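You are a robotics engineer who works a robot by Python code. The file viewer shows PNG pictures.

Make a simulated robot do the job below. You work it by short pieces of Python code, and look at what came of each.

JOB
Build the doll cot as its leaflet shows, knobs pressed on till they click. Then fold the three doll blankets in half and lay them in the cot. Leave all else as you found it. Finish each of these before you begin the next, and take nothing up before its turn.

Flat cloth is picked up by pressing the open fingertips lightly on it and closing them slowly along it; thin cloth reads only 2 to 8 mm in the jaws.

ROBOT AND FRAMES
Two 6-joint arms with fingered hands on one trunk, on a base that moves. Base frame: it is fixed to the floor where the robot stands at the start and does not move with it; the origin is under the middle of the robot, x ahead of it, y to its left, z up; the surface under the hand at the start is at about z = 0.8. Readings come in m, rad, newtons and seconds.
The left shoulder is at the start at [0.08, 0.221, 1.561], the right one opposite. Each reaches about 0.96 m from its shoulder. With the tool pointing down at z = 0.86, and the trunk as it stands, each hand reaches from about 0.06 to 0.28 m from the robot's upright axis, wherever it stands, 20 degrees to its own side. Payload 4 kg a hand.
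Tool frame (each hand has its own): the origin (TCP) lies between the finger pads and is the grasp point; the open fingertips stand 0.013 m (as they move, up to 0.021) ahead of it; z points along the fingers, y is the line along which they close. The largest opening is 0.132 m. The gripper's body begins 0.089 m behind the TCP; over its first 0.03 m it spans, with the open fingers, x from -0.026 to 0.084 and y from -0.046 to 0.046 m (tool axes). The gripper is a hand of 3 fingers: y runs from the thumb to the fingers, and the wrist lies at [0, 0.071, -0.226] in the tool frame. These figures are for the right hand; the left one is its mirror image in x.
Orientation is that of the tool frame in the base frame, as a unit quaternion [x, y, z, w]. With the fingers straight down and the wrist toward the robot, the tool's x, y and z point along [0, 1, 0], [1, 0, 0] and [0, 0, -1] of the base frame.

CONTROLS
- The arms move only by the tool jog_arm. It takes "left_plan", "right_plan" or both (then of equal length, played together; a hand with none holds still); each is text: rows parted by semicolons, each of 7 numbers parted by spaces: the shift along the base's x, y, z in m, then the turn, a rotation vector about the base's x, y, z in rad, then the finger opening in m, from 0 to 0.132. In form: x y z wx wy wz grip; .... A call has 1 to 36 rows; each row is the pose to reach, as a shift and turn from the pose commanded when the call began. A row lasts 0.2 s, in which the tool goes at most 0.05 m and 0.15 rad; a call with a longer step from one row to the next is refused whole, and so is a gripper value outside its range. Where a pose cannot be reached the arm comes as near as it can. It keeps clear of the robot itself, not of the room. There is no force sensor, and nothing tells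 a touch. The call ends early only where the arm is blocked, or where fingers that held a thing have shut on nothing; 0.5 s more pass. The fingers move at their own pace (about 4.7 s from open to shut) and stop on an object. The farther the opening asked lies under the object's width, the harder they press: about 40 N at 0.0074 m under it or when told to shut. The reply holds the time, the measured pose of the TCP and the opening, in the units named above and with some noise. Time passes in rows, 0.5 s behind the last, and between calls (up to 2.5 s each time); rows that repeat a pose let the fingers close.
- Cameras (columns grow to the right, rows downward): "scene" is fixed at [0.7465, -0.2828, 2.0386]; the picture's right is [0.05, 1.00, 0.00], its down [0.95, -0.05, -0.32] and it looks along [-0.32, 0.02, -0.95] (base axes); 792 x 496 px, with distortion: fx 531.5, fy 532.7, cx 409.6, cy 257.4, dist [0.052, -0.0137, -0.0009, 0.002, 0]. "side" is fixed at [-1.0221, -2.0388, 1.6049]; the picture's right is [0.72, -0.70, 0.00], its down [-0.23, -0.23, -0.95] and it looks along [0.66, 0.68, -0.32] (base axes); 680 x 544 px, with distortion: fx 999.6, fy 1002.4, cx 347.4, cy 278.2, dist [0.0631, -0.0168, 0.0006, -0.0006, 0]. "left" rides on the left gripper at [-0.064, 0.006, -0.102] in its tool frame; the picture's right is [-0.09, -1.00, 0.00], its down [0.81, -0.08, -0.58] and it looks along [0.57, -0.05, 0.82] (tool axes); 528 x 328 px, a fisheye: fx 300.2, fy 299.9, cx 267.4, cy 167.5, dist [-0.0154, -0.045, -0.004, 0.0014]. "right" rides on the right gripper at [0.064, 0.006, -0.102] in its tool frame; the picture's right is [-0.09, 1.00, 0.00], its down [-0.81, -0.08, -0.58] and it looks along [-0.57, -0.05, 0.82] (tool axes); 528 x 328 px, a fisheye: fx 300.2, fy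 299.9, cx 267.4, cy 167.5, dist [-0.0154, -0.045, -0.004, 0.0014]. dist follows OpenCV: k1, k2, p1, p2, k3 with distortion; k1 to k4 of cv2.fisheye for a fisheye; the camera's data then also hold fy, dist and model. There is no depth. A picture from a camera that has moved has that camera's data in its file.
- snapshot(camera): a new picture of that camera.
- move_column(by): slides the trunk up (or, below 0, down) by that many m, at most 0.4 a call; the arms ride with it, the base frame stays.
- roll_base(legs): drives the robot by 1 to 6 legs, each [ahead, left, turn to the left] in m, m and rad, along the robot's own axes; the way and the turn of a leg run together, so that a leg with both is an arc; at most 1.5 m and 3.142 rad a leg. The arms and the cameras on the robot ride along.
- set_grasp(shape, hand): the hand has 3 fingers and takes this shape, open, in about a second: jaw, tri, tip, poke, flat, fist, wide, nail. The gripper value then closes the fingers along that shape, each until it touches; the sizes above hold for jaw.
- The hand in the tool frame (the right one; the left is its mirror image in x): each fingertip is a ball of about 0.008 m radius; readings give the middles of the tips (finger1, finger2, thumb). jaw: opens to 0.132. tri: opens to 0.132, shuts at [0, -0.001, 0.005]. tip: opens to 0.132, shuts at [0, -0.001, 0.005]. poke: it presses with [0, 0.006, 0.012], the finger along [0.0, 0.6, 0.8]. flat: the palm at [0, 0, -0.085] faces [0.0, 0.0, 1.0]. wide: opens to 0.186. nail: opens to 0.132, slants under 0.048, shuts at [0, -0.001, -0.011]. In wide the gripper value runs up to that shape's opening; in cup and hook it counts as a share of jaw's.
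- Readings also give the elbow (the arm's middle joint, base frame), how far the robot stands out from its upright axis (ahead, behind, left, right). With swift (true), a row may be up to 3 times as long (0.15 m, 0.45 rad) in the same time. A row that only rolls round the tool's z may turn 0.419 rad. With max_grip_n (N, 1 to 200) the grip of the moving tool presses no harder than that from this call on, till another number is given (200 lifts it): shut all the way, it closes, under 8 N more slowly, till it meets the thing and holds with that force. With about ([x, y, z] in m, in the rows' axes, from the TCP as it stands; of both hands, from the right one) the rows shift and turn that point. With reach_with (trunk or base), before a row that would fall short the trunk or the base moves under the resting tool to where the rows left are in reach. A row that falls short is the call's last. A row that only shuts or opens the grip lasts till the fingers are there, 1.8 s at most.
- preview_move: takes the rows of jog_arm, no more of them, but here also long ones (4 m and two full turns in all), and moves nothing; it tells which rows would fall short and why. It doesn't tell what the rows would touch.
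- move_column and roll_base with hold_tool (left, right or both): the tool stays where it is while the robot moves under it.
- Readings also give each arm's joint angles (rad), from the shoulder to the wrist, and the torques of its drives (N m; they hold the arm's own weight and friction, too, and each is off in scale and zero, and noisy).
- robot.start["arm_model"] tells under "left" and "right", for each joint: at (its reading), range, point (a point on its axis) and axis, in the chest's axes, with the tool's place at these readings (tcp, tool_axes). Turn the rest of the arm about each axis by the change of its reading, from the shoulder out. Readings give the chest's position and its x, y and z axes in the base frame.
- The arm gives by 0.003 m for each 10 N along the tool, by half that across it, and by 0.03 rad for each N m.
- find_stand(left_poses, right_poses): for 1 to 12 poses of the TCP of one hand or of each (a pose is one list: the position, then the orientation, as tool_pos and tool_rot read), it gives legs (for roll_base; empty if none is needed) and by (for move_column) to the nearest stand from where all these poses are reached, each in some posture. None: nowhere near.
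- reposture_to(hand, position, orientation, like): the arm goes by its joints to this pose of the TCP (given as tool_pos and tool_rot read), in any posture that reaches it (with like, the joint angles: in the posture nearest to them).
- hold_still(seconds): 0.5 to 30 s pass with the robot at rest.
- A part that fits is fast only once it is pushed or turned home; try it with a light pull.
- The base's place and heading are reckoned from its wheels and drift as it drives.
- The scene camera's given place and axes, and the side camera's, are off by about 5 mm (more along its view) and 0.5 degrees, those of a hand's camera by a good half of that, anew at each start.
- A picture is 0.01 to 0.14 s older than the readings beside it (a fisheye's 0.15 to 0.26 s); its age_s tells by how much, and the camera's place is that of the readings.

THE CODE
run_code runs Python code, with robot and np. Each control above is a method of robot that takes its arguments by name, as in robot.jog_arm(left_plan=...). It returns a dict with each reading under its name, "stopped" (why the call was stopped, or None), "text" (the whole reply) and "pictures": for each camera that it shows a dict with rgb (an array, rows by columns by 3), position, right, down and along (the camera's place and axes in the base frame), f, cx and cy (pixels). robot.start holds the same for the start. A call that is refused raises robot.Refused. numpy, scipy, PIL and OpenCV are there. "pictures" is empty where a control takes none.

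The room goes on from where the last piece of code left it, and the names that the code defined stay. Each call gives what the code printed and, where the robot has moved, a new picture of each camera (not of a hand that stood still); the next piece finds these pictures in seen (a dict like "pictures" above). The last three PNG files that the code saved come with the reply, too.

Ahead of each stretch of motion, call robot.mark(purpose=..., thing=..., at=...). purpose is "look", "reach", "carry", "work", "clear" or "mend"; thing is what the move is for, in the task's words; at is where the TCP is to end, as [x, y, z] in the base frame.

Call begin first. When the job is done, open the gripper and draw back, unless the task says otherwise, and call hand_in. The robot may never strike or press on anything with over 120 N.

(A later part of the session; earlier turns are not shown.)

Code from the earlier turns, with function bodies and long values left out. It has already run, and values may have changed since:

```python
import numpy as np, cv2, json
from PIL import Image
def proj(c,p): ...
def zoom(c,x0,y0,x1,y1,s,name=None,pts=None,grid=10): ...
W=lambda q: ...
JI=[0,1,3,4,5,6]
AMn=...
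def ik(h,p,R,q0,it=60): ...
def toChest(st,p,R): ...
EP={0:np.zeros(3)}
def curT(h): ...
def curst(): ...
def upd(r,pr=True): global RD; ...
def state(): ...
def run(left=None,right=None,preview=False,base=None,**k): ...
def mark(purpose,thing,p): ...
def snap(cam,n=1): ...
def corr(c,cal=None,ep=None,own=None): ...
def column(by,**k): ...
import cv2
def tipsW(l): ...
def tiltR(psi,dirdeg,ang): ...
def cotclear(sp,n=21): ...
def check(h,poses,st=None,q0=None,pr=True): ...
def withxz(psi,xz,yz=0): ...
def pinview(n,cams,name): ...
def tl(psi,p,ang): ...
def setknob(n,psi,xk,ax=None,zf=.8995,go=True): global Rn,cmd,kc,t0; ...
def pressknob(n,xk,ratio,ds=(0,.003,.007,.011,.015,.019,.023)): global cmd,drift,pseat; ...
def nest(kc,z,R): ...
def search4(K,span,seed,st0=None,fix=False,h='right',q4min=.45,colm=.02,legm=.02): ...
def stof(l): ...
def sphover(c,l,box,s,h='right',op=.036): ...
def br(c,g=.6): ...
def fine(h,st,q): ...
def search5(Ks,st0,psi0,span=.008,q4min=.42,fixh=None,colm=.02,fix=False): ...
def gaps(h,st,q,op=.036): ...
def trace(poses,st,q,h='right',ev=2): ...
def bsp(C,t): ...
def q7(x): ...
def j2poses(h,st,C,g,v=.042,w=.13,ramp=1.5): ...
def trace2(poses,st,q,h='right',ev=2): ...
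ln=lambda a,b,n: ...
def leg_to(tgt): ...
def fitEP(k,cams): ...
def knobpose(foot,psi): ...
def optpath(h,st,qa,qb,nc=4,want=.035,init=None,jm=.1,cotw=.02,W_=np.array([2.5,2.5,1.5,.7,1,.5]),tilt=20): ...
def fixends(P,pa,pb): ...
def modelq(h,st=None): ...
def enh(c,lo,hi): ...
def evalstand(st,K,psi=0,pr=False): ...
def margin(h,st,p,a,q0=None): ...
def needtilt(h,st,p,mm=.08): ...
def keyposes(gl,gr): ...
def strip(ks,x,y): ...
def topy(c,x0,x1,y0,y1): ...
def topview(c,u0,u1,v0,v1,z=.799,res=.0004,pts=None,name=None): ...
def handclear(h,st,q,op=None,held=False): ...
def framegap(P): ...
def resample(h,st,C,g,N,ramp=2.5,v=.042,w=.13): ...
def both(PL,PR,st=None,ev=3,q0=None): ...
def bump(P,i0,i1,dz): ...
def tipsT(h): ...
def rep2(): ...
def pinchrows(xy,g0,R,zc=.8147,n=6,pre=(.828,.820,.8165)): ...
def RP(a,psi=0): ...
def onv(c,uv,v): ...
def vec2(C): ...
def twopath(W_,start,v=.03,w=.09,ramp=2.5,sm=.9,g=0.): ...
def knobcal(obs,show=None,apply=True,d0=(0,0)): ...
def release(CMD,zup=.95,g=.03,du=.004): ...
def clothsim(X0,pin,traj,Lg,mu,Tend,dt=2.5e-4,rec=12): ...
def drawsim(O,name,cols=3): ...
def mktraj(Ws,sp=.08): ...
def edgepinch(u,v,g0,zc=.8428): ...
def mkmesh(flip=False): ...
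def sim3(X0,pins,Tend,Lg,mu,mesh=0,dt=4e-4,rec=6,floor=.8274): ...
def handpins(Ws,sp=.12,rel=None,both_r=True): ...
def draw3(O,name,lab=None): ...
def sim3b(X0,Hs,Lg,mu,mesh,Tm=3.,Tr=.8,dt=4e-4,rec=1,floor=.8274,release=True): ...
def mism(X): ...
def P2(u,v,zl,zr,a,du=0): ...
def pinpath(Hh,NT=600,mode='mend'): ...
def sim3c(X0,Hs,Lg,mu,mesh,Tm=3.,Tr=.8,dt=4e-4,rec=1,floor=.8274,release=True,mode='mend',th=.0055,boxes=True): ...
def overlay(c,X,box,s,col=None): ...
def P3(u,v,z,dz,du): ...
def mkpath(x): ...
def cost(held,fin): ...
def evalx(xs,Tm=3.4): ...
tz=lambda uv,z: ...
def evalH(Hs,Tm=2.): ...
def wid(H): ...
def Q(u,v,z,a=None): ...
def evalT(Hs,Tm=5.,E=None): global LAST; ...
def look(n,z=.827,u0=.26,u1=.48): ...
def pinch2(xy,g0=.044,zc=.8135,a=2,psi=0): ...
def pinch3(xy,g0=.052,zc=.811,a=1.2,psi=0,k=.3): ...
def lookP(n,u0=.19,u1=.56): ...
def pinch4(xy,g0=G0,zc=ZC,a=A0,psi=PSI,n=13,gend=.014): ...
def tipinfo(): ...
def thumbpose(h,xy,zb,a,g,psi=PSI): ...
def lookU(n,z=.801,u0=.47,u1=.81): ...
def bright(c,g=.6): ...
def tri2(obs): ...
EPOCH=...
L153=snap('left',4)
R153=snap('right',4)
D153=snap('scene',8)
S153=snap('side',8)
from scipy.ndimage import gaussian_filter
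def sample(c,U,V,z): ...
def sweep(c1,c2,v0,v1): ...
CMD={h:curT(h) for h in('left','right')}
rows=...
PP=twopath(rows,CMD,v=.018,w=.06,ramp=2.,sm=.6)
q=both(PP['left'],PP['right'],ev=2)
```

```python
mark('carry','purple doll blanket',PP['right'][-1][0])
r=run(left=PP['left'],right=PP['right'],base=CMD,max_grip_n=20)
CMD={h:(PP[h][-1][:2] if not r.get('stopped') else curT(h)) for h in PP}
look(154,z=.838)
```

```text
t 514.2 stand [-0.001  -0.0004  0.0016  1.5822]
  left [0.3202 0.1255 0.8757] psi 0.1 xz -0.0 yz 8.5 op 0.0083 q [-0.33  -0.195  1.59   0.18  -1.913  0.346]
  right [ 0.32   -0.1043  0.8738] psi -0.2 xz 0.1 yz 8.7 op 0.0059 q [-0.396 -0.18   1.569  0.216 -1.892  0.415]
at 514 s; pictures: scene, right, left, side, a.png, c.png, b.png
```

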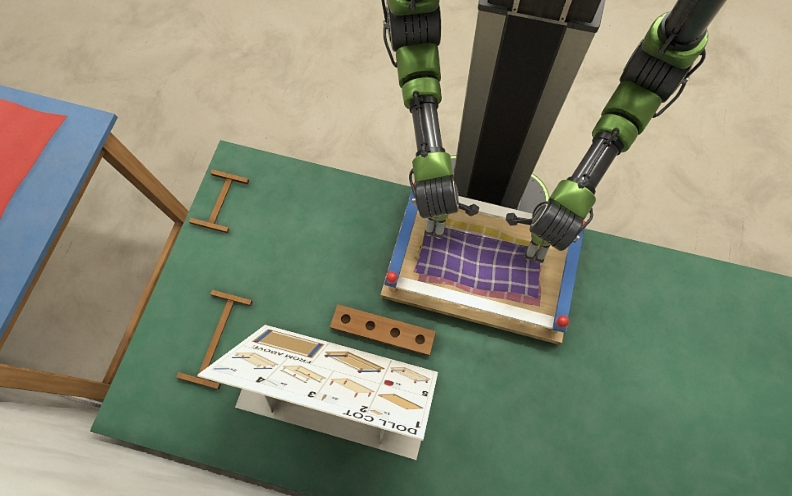

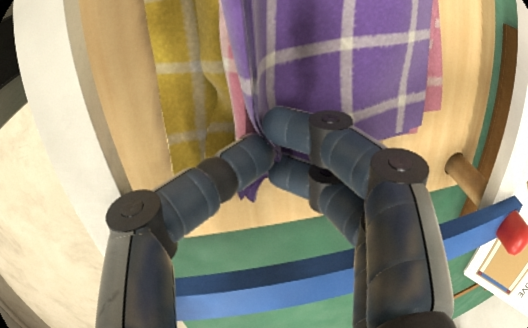

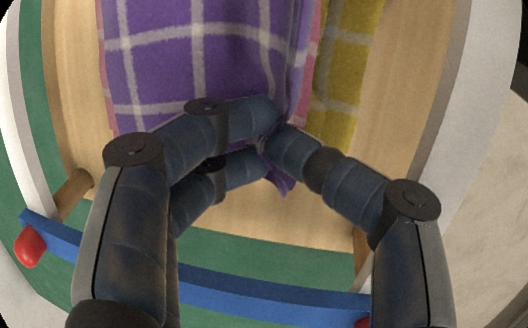

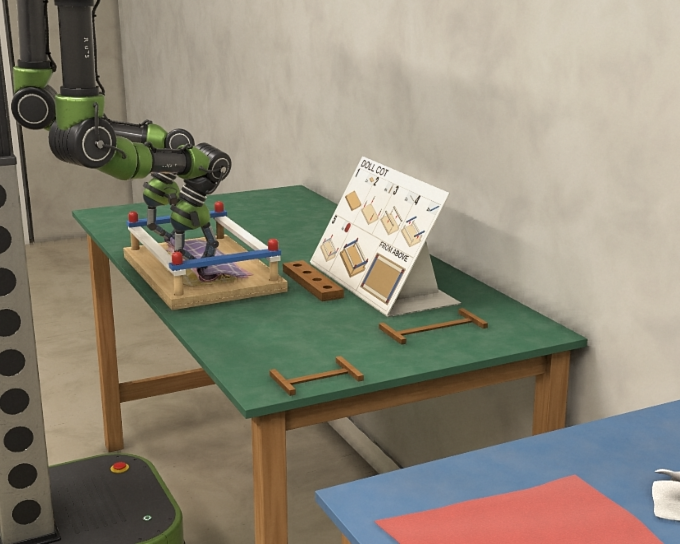

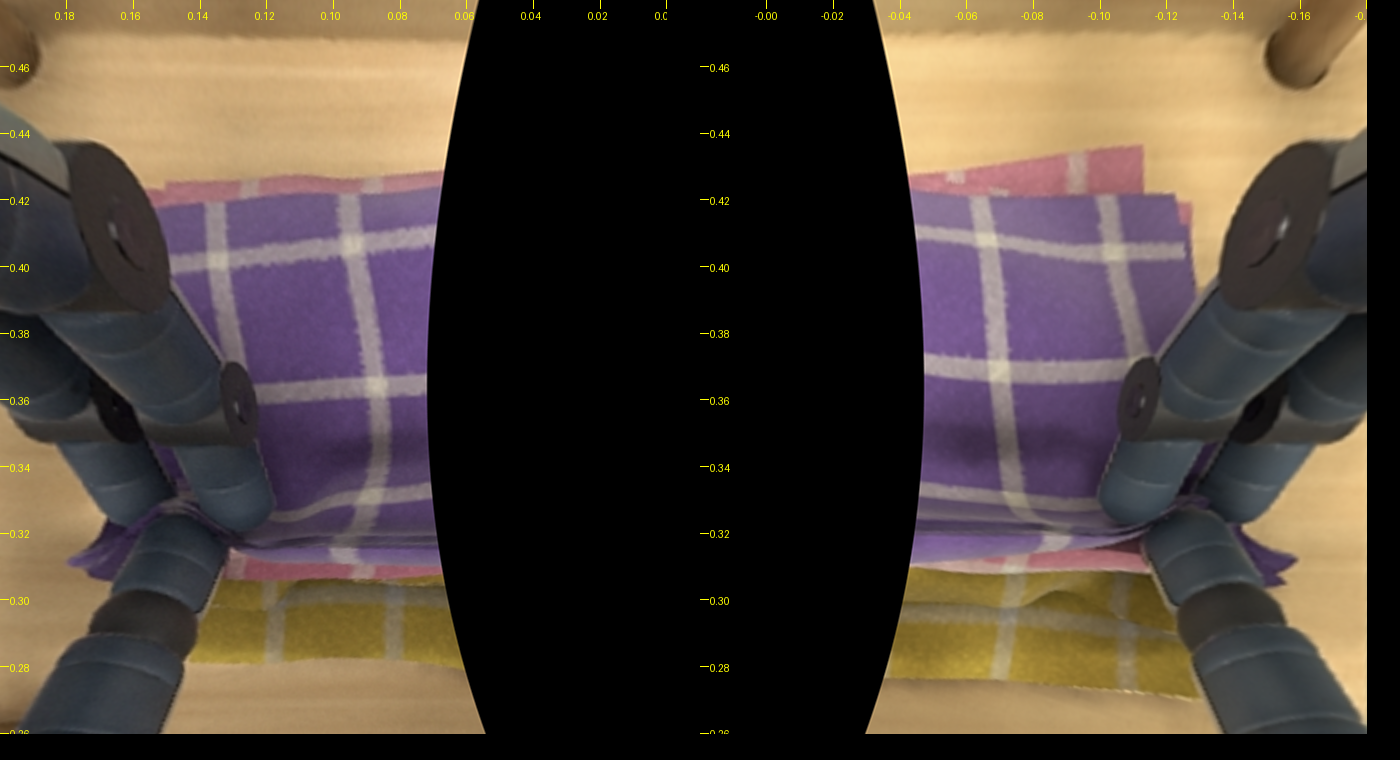

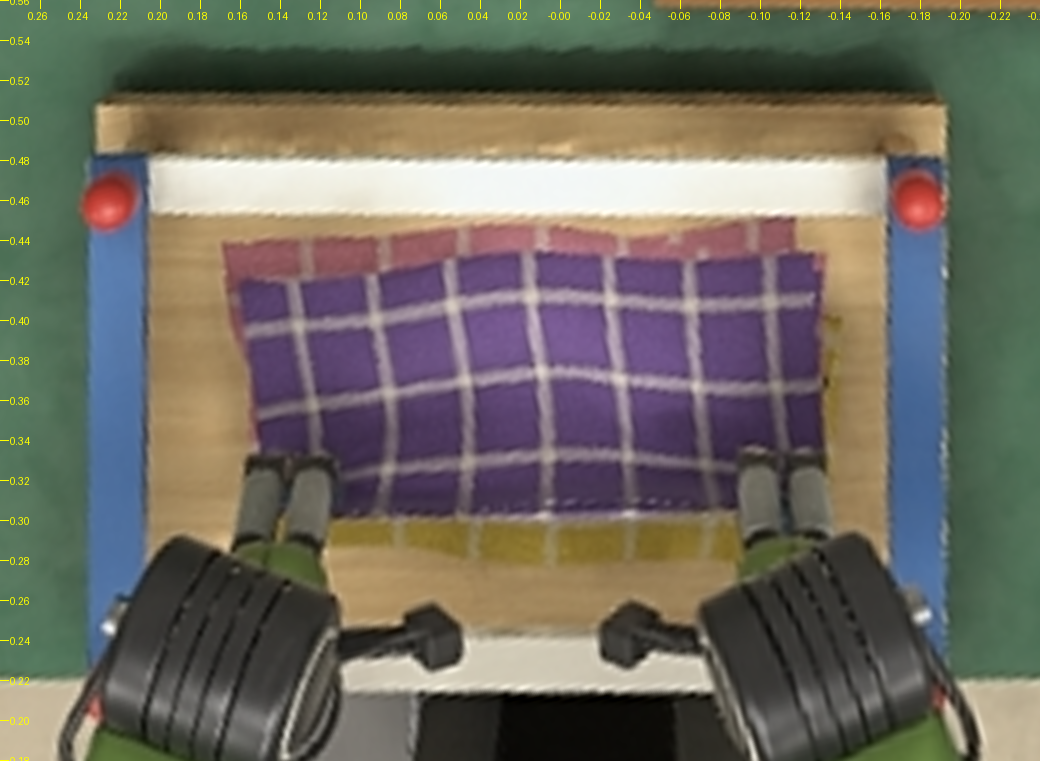

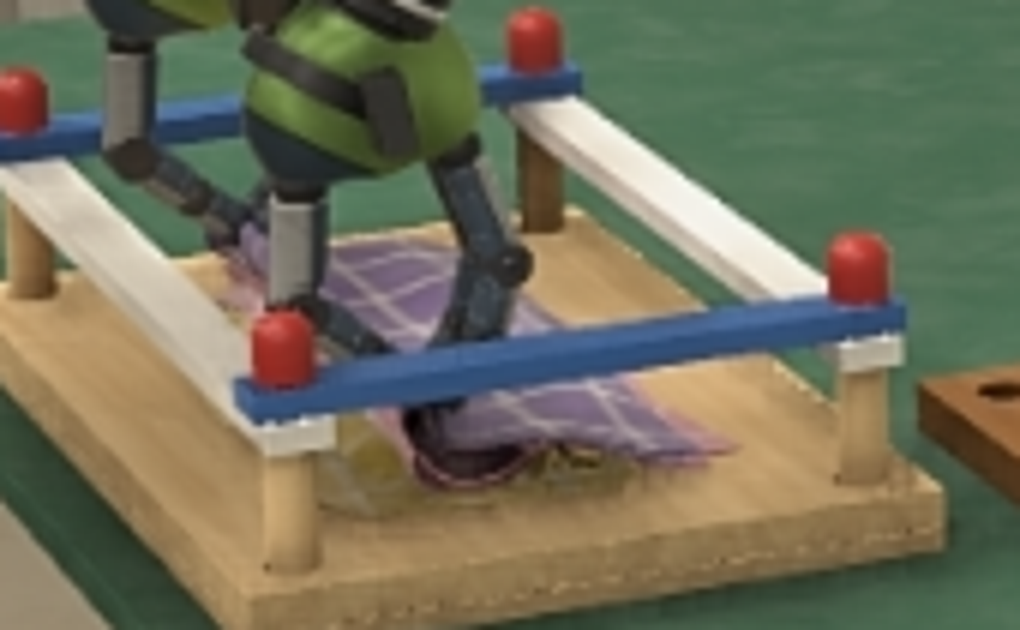

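```python
st=curst();q={h:modelq(h) for h in('left','right')}
def clr(u,z,a,g):
    o=[]
    for h,v in(('left',.1255),('right',-.1045)):
        qq,e=ik(h,*toChest(st,np.array([u,v,z]),RP(a)),q[h]);rg=AMn[h]['rg'];m=np.minimum(qq-rg[:,0],rg[:,1]-qq)[JI].min()
        o.append((handclear(h,st,qq,g)[2][:-2].min(),m))
    return np.min(o,0)
for z,a in((.87,5.5),(.875,6),(.88,7),(.885,8),(.89,9),(.895,10)):
    print(z,a,[(u,round(float(clr(u,z,a,.016)[0]),3)) for u in(.32,.31,.30,.29,.28)],round(float(clr(.31,z,a,.016)[1]),2))
Sx=snap('side',24);zoom(bright(Sx,.8),180,245,260,290,16,'a.png',grid=10)
```

```text
0.87 5.5 [(0.32, 0.014), (0.31, 0.006), (0.3, 0.0), (0.29, -0.007), (0.28, -0.015)] 0.07
0.875 6 [(0.32, 0.016), (0.31, 0.009), (0.3, 0.003), (0.29, -0.007), (0.28, -0.012)] 0.06
0.88 7 [(0.32, 0.019), (0.31, 0.012), (0.3, 0.003), (0.29, -0.006), (0.28, -0.007)] 0.06
0.885 8 [(0.32, 0.021), (0.31, 0.013), (0.3, 0.004), (0.29, -0.002), (0.28, -0.006)] 0.06
0.89 9 [(0.32, 0.024), (0.31, 0.015), (0.3, 0.007), (0.29, 0.002), (0.28, -0.006)] 0.06
0.895 10 [(0.32, 0.026), (0.31, 0.017), (0.3, 0.01), (0.29, 0.004), (0.28, -0.006)] 0.07
at 514 s; pictures: a.png
```

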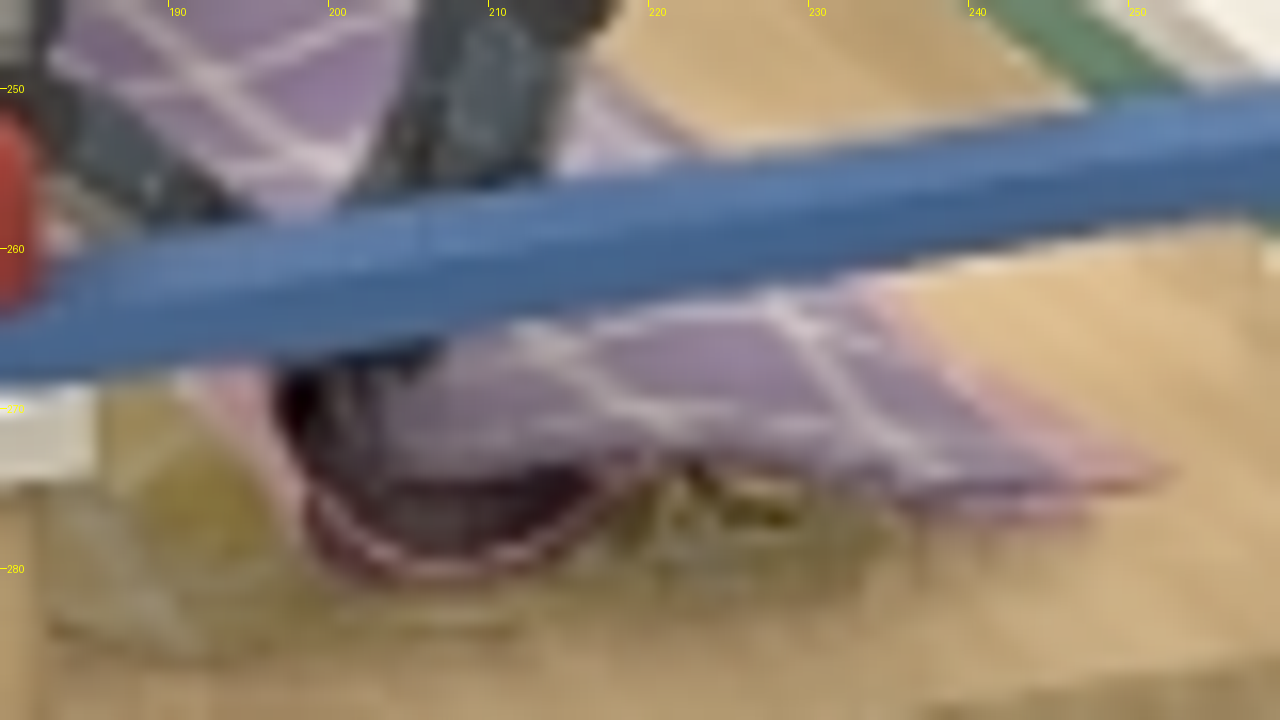

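```python
x=vec2(CMD);print(x)
def row2(u,z,a,g): return {h:(np.array([u,x[1]+s*x[5],z]),RP(a),g) for h,s in(('left',1),('right',-1))}
K=[(.3175,.876,7.5,0.),(.3145,.877,7,0.),(.3145,.877,7,.018),(.3125,.882,7.8,.018),(.309,.891,9.5,.018),(.305,.905,13,.022),(.303,.925,17.5,.034),(.302,.947,22,.05),(.301,.968,26,.07),(.30,.987,29.5,.08),(.30,1.0,32,.09),(.30,1.005,33,.09)]
REL={h:[row2(*k)[h] for k in K] for h in CMD}
both(REL['left'],REL['right'],ev=1)
run(left=REL['left'],right=REL['right'],preview=True,base=CMD)
```

```text
[0.321 0.013 0.875 0.874 8.5   0.115 0.    0.   ]
 0 | [0.318 0.128 0.876] psi 0.0 xz 0.0 yz 7.5 m0.08 q4 1.58 fr 0.017 | [ 0.318 -0.102  0.876] psi 0.0 xz 0.0 yz 7.5 m0.09 q4 1.56 fr 0.017 aa 0.060
 1 | [0.314 0.128 0.877] psi 0.0 xz 0.0 yz 7.0 m0.07 q4 1.58 fr 0.015 | [ 0.314 -0.102  0.877] psi 0.0 xz 0.0 yz 7.0 m0.08 q4 1.56 fr 0.015 aa 0.060
 2 | [0.314 0.128 0.877] psi 0.0 xz 0.0 yz 7.0 m0.07 q4 1.58 fr 0.012 | [ 0.314 -0.102  0.877] psi 0.0 xz 0.0 yz 7.0 m0.08 q4 1.56 fr 0.012 aa 0.060
 3 | [0.312 0.128 0.882] psi 0.0 xz 0.0 yz 7.8 m0.07 q4 1.61 fr 0.014 | [ 0.312 -0.102  0.882] psi 0.0 xz 0.0 yz 7.8 m0.08 q4 1.59 fr 0.014 aa 0.060
 4 | [0.309 0.128 0.891] psi 0.0 xz 0.0 yz 9.5 m0.07 q4 1.67 fr 0.014 | [ 0.309 -0.102  0.891] psi 0.0 xz 0.0 yz 9.5 m0.08 q4 1.65 fr 0.014 aa 0.060
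 5 | [0.305 0.128 0.905] psi 0.0 xz 0.0 yz 13.0 m0.09 q4 1.76 fr 0.018 | [ 0.305 -0.102  0.905] psi 0.0 xz 0.0 yz 13.0 m0.11 q4 1.74 fr 0.018 aa 0.060
 6 | [0.303 0.128 0.925] psi 0.0 xz 0.0 yz 17.5 m0.13 q4 1.87 fr 0.022 | [ 0.303 -0.102  0.925] psi 0.0 xz 0.0 yz 17.5 m0.14 q4 1.85 fr 0.022 aa 0.060
 7 | [0.302 0.128 0.947] psi 0.0 xz 0.0 yz 22.0 m0.16 q4 1.97 fr 0.035 | [ 0.302 -0.102  0.947] psi 0.0 xz 0.0 yz 22.0 m0.16 q4 1.95 fr 0.035 aa 0.060
 8 | [0.301 0.128 0.968] psi 0.0 xz 0.0 yz 26.0 m0.18 q4 2.06 fr 0.048 | [ 0.301 -0.102  0.968] psi 0.0 xz 0.0 yz 26.0 m0.19 q4 2.04 fr 0.048 aa 0.060
 9 | [0.3   0.128 0.987] psi 0.0 xz 0.0 yz 29.5 m0.21 q4 2.13 fr 0.063 | [ 0.3   -0.102  0.987] psi 0.0 xz 0.0 yz 29.5 m0.21 q4 2.11 fr 0.057 aa 0.060
10 | [0.3   0.128 1.   ] psi 0.0 xz 0.0 yz 32.0 m0.23 q4 2.17 fr 0.071 | [ 0.3   -0.102  1.   ] psi 0.0 xz 0.0 yz 32.0 m0.23 q4 2.15 fr 0.062 aa 0.060
11 | [0.3   0.128 1.005] psi 0.0 xz 0.0 yz 33.0 m0.24 q4 2.19 fr 0.075 | [ 0.3   -0.102  1.005] psi 0.0 xz 0.0 yz 33.0 m0.23 q4 2.17 fr 0.065 aa 0.060
{'aa': 0.06, 'frame': 0.012, 'leaf': 0.302, 'm': 0.065, 'e': 0.0}
every row is in reach
at 514 s; pictures: scene, side
```

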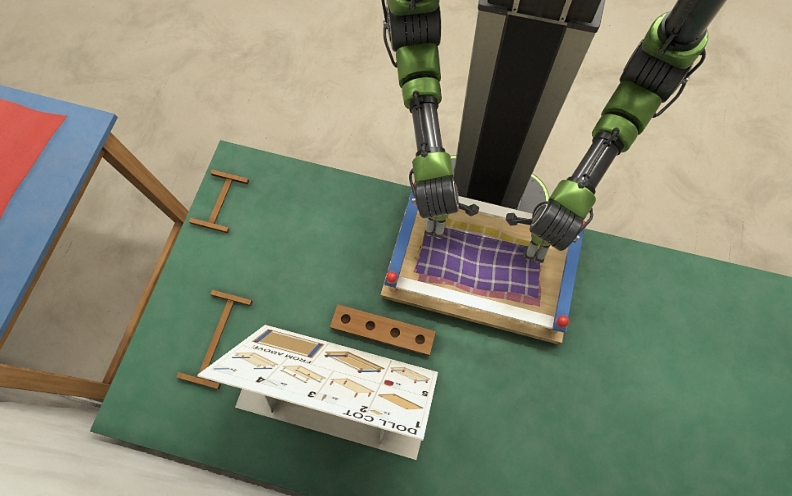

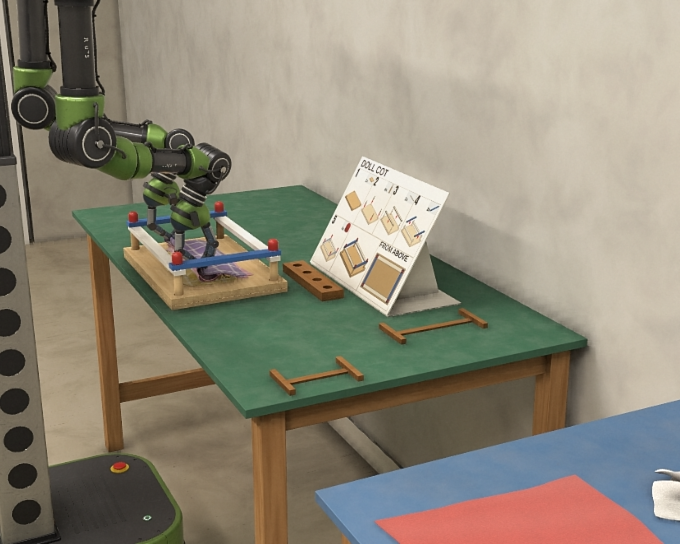

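```python
mark('clear','purple doll blanket',REL['right'][-1][0])
r=run(left=REL['left'],right=REL['right'],base=CMD)
CMD={h:(REL[h][-1][:2] if not r.get('stopped') else curT(h)) for h in REL}
look(155,z=.845)
```

```text
t 518.6 stand [-0.0022 -0.0004  0.0016  1.5822]
  left [0.2994 0.1263 1.0054] psi -0.1 xz 0.1 yz 33.0 op 0.0913 q [-0.538 -0.538  2.197  0.063 -1.766  0.543]
  right [ 0.2991 -0.1039  1.0052] psi -0.3 xz 0.2 yz 33.0 op 0.0911 q [-0.635 -0.504  2.178  0.077 -1.77   0.651]
at 519 s; pictures: scene, right, left, side, a.png, c.png, b.png
```

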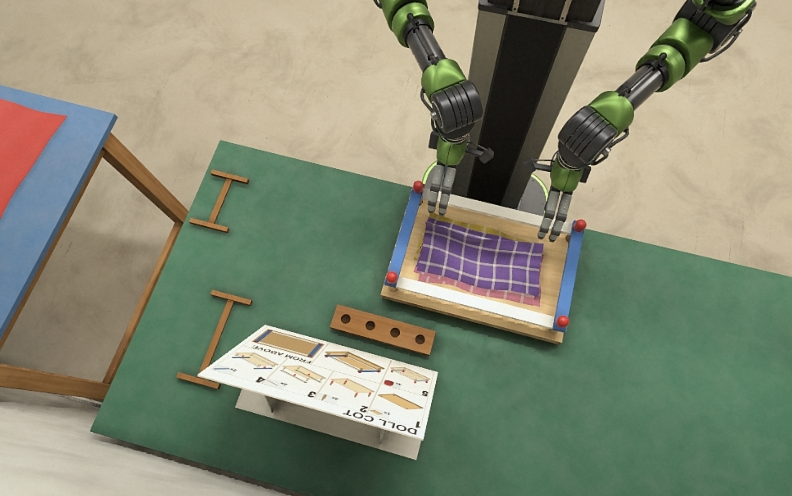

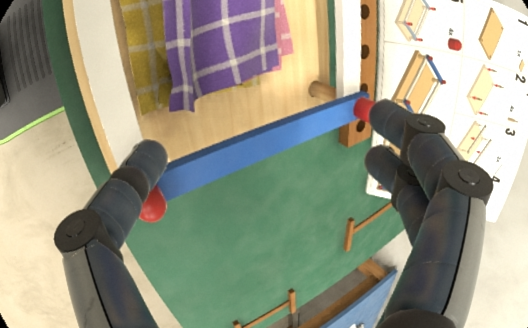

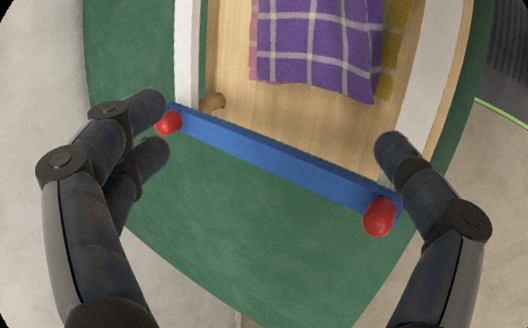

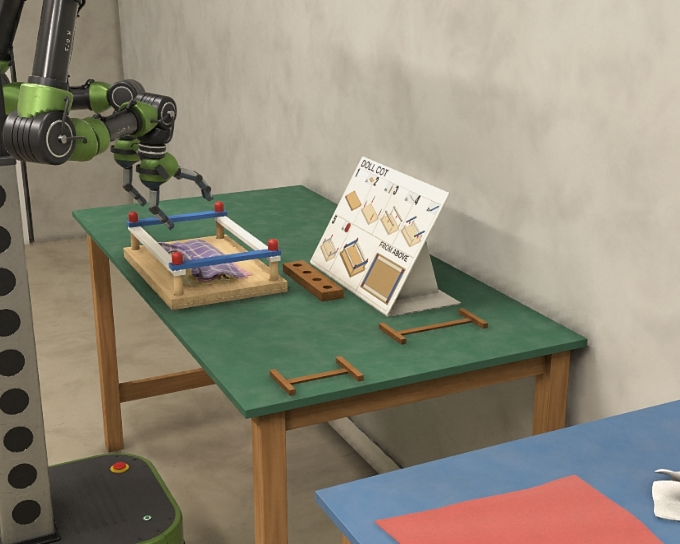

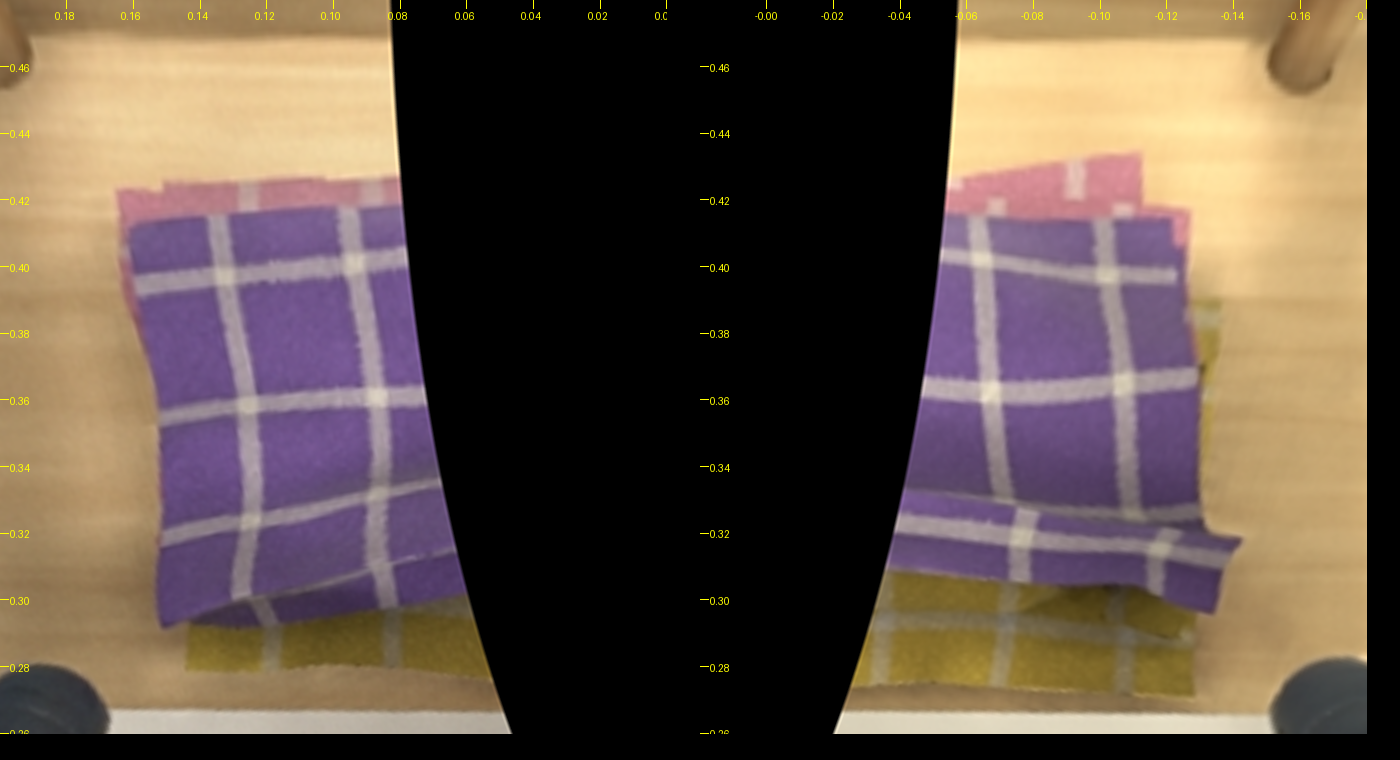

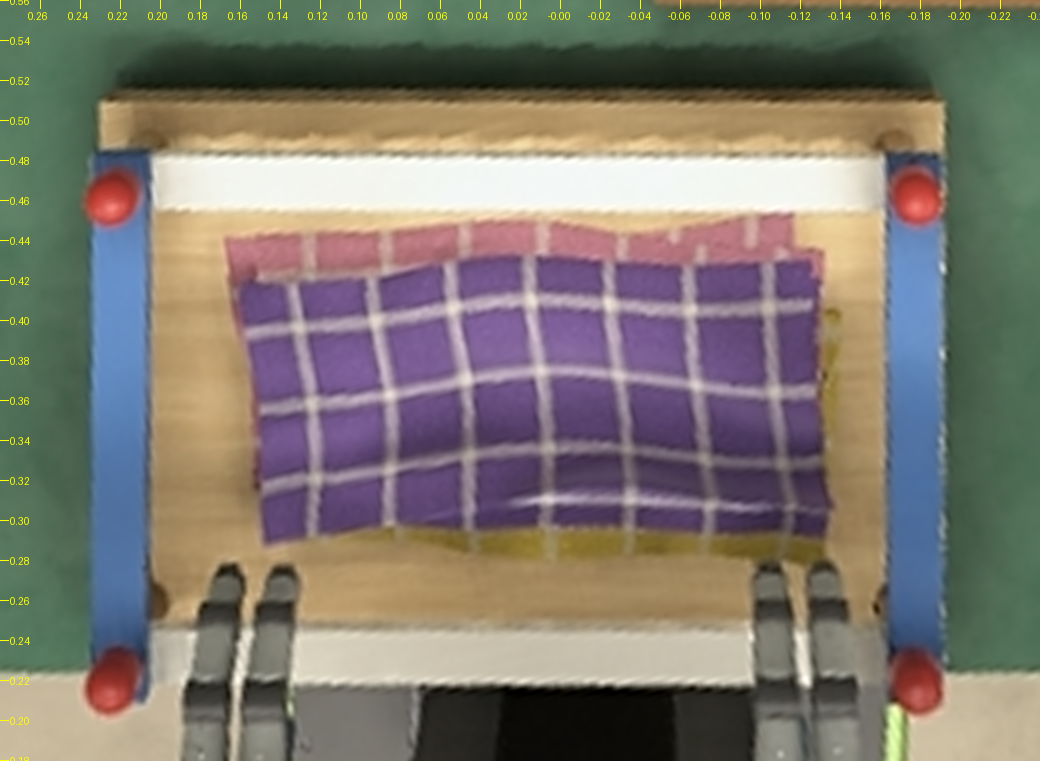

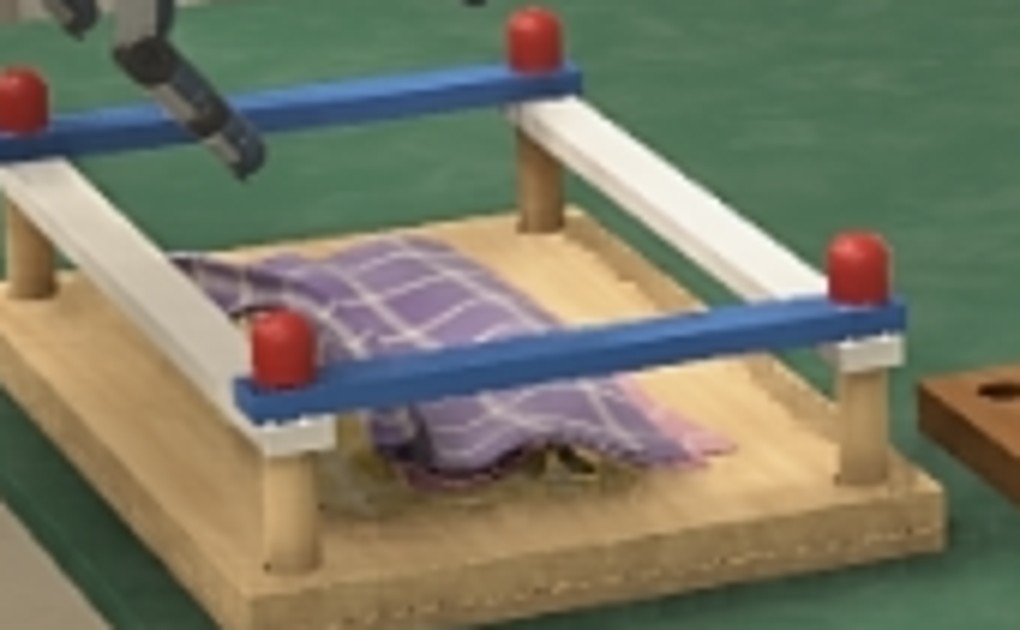

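```python
Lf=snap('left',12);Rf=snap('right',12);Df=snap('scene',10);Sf=snap('side',10)
im=Image.new('RGB',(1440,1100));im.paste(zoom(bright(Lf,.75),235,20,415,120,5.4,grid=0),(0,0));im.paste(zoom(bright(Rf,.9),115,30,305,130,5.4,grid=0),(0,550));im.crop((0,0,1030,1100)).save('a.png')
P0=robot.start['pictures']
im=Image.new('RGB',(1584,1040));im.paste(Image.fromarray(P0['scene']['rgb']),(0,0));im.paste(Image.fromarray(Df['rgb']),(792,0));im.paste(Image.fromarray(P0['side']['rgb']),(0,496));im.paste(Image.fromarray(Sf['rgb']),(792,496));im.save('b.png')
im=Image.new('RGB',(1400,900));im.paste(zoom(Sf,305,150,460,320,5,grid=0),(0,0));im.paste(zoom(Sf,115,195,300,315,3.3,grid=0),(780,0));im.paste(zoom(Df,375,170,600,350,2.7,grid=0),(780,400));im.save('c.png')
```

```text
at 519 s; pictures: a.png, b.png, c.png
```

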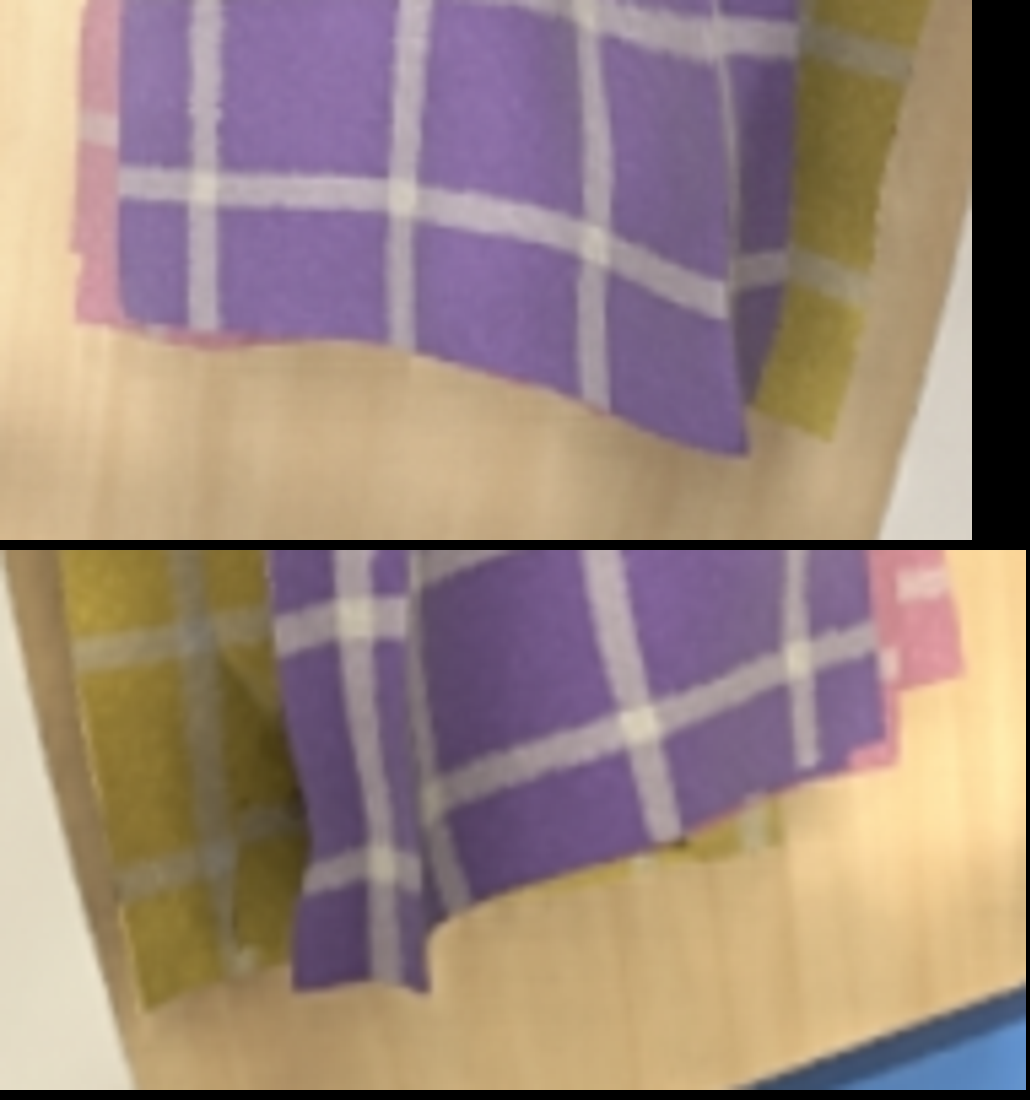

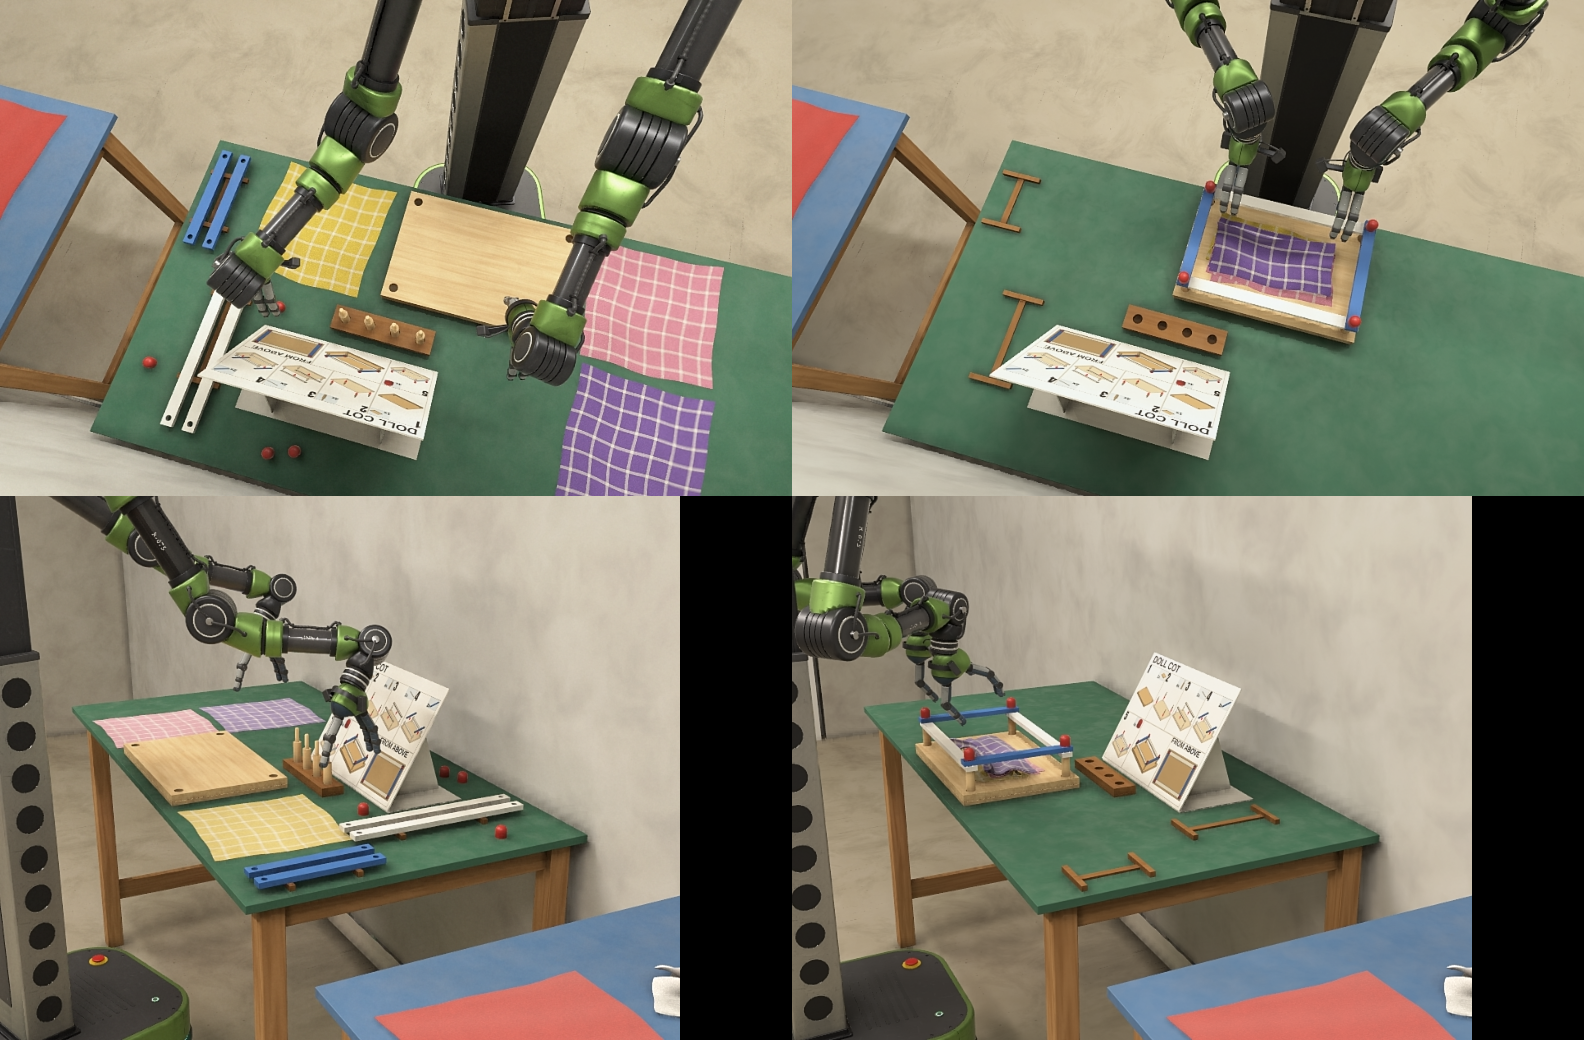

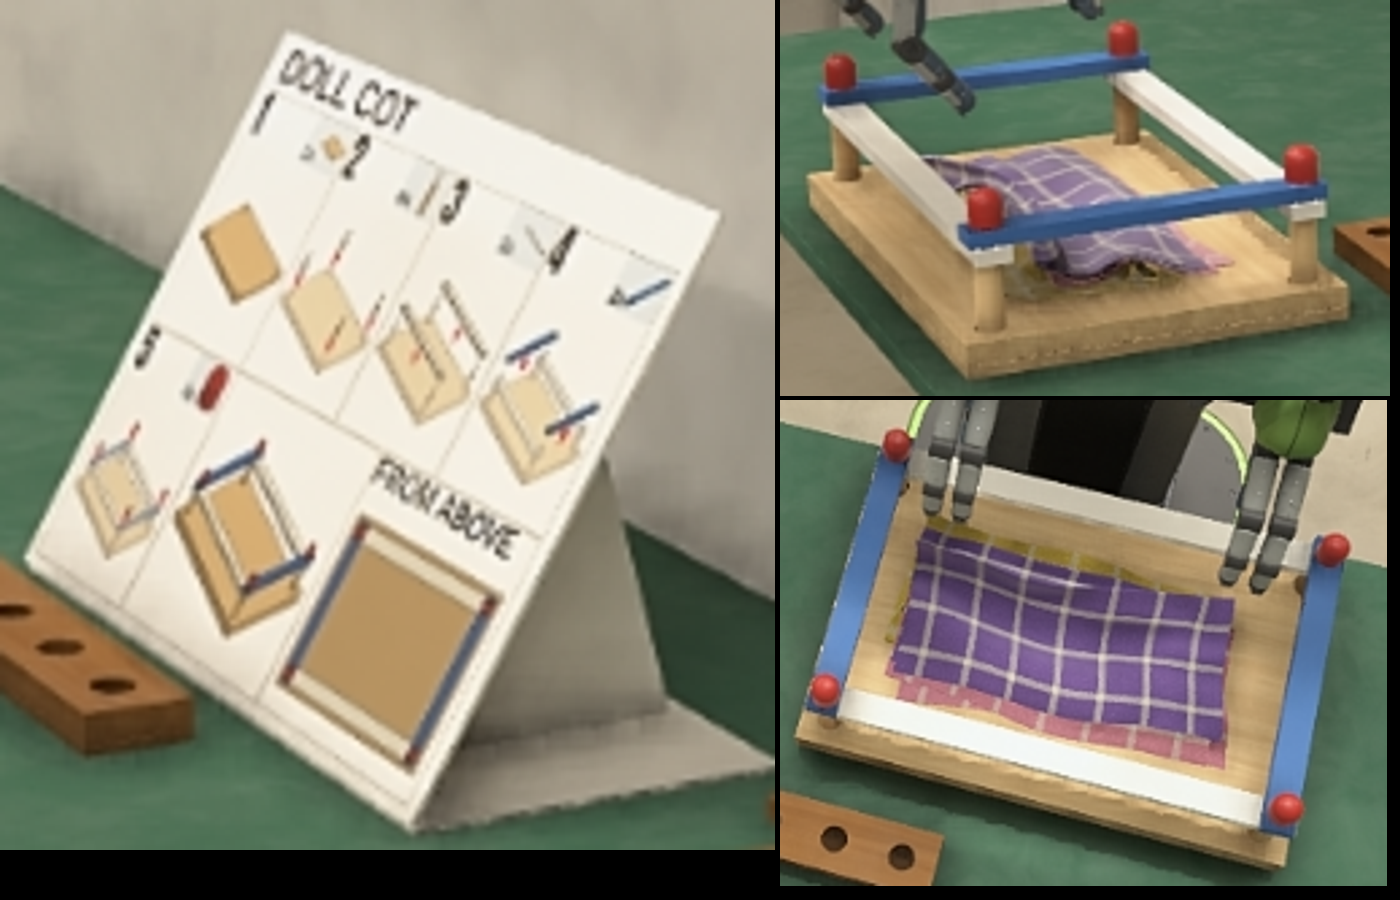

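```python
st=curst();q={h:modelq(h) for h in('left','right')}
cl=min(float(handclear(h,np.r_[st[0]-d,st[1:]],q[h],.092)[2][:-2].min()) for h in q for d in np.arange(0,.23,.02));print(cl)
assert cl>.03
mark('clear','doll cot',(0.079,-0.104,1.005))
upd(robot.roll_base(legs=[[-0.22,0,0]]))
De=snap('scene',10);Se=snap('side',10)
zoom(De,370,160,600,350,5,'a.png',grid=0);zoom(Se,115,195,300,315,6,'b.png',grid=0)
```

```text
0.06325672720052497
t 521.0 stand [-0.2276 -0.0016  0.0017  1.5822]
  left [0.0749 0.1252 1.0058] psi -0.2 xz 0.1 yz 33.0 op 0.0913 q [-0.538 -0.538  2.197  0.061 -1.766  0.543]
  right [ 0.0747 -0.105   1.0053] psi -0.3 xz 0.3 yz 33.1 op 0.0913 q [-0.635 -0.504  2.176  0.077 -1.768  0.651]
at 521 s; pictures: scene, right, left, side, a.png, b.png
```

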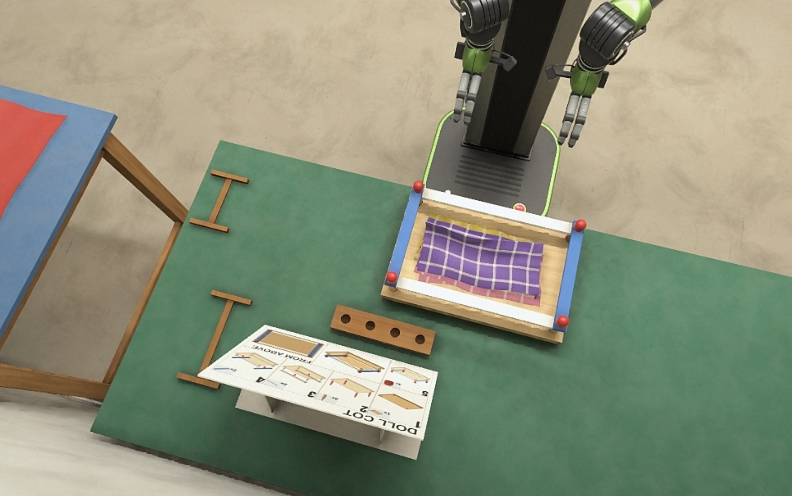

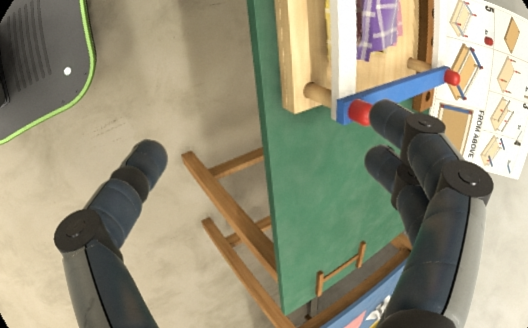

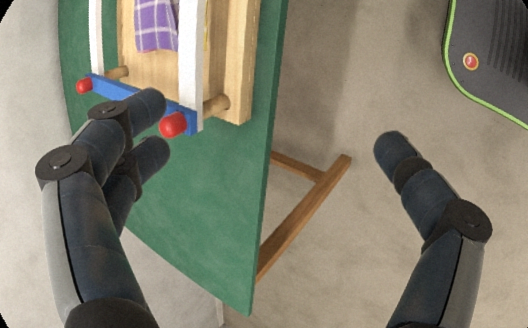

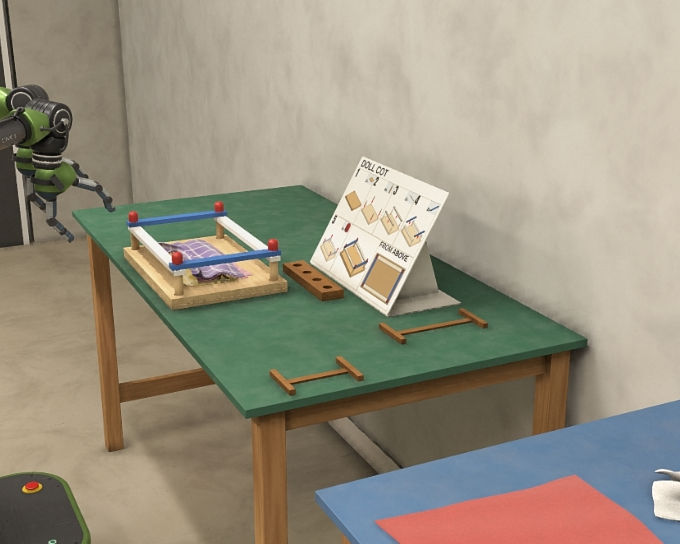

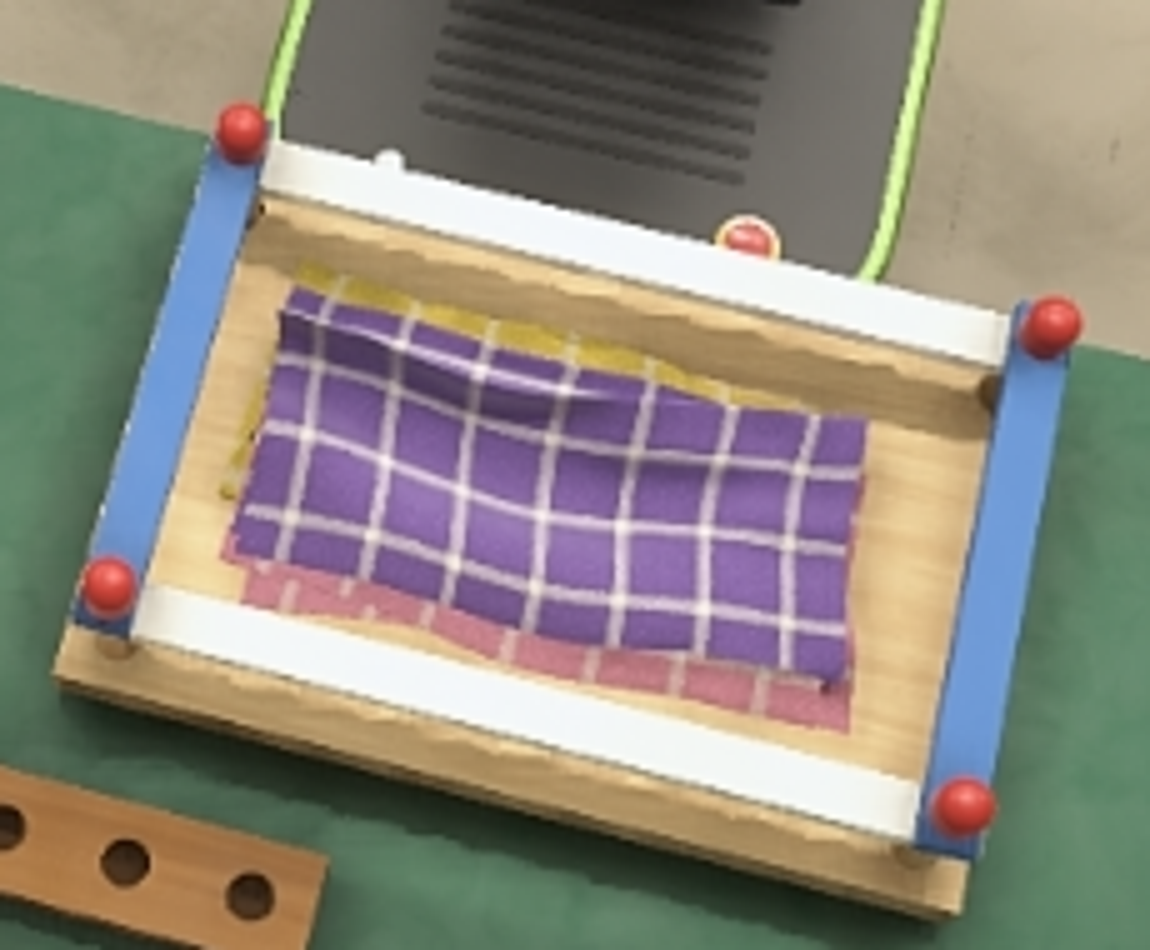

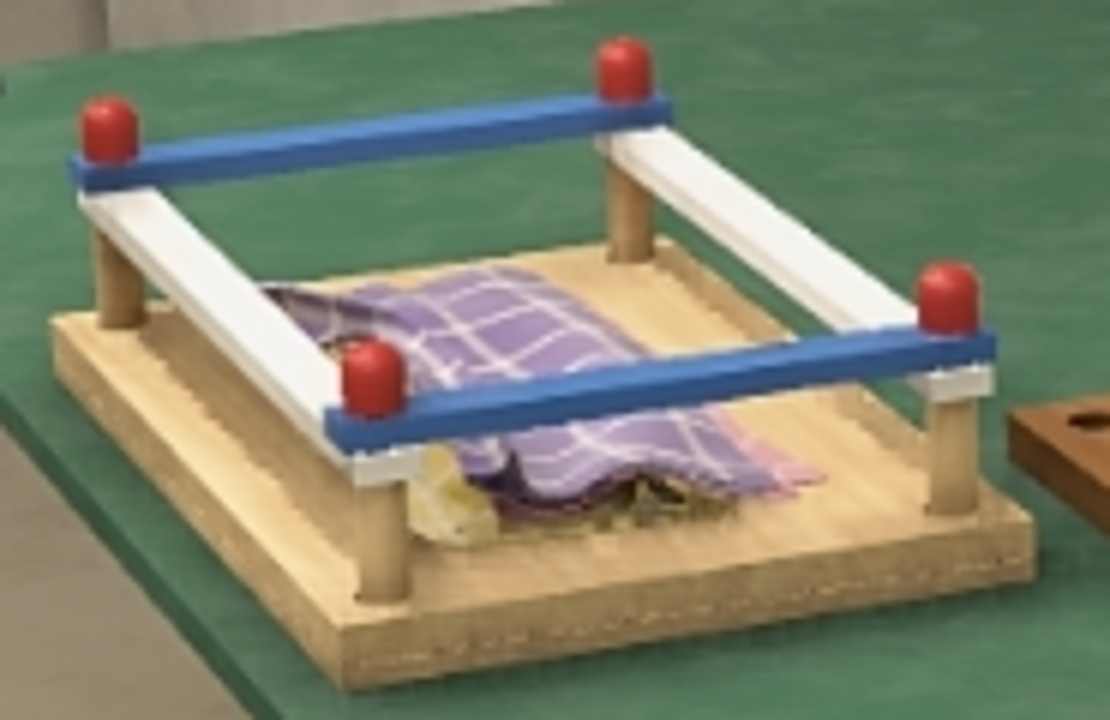

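Request:
hand_in()

```text
Handed in.
```

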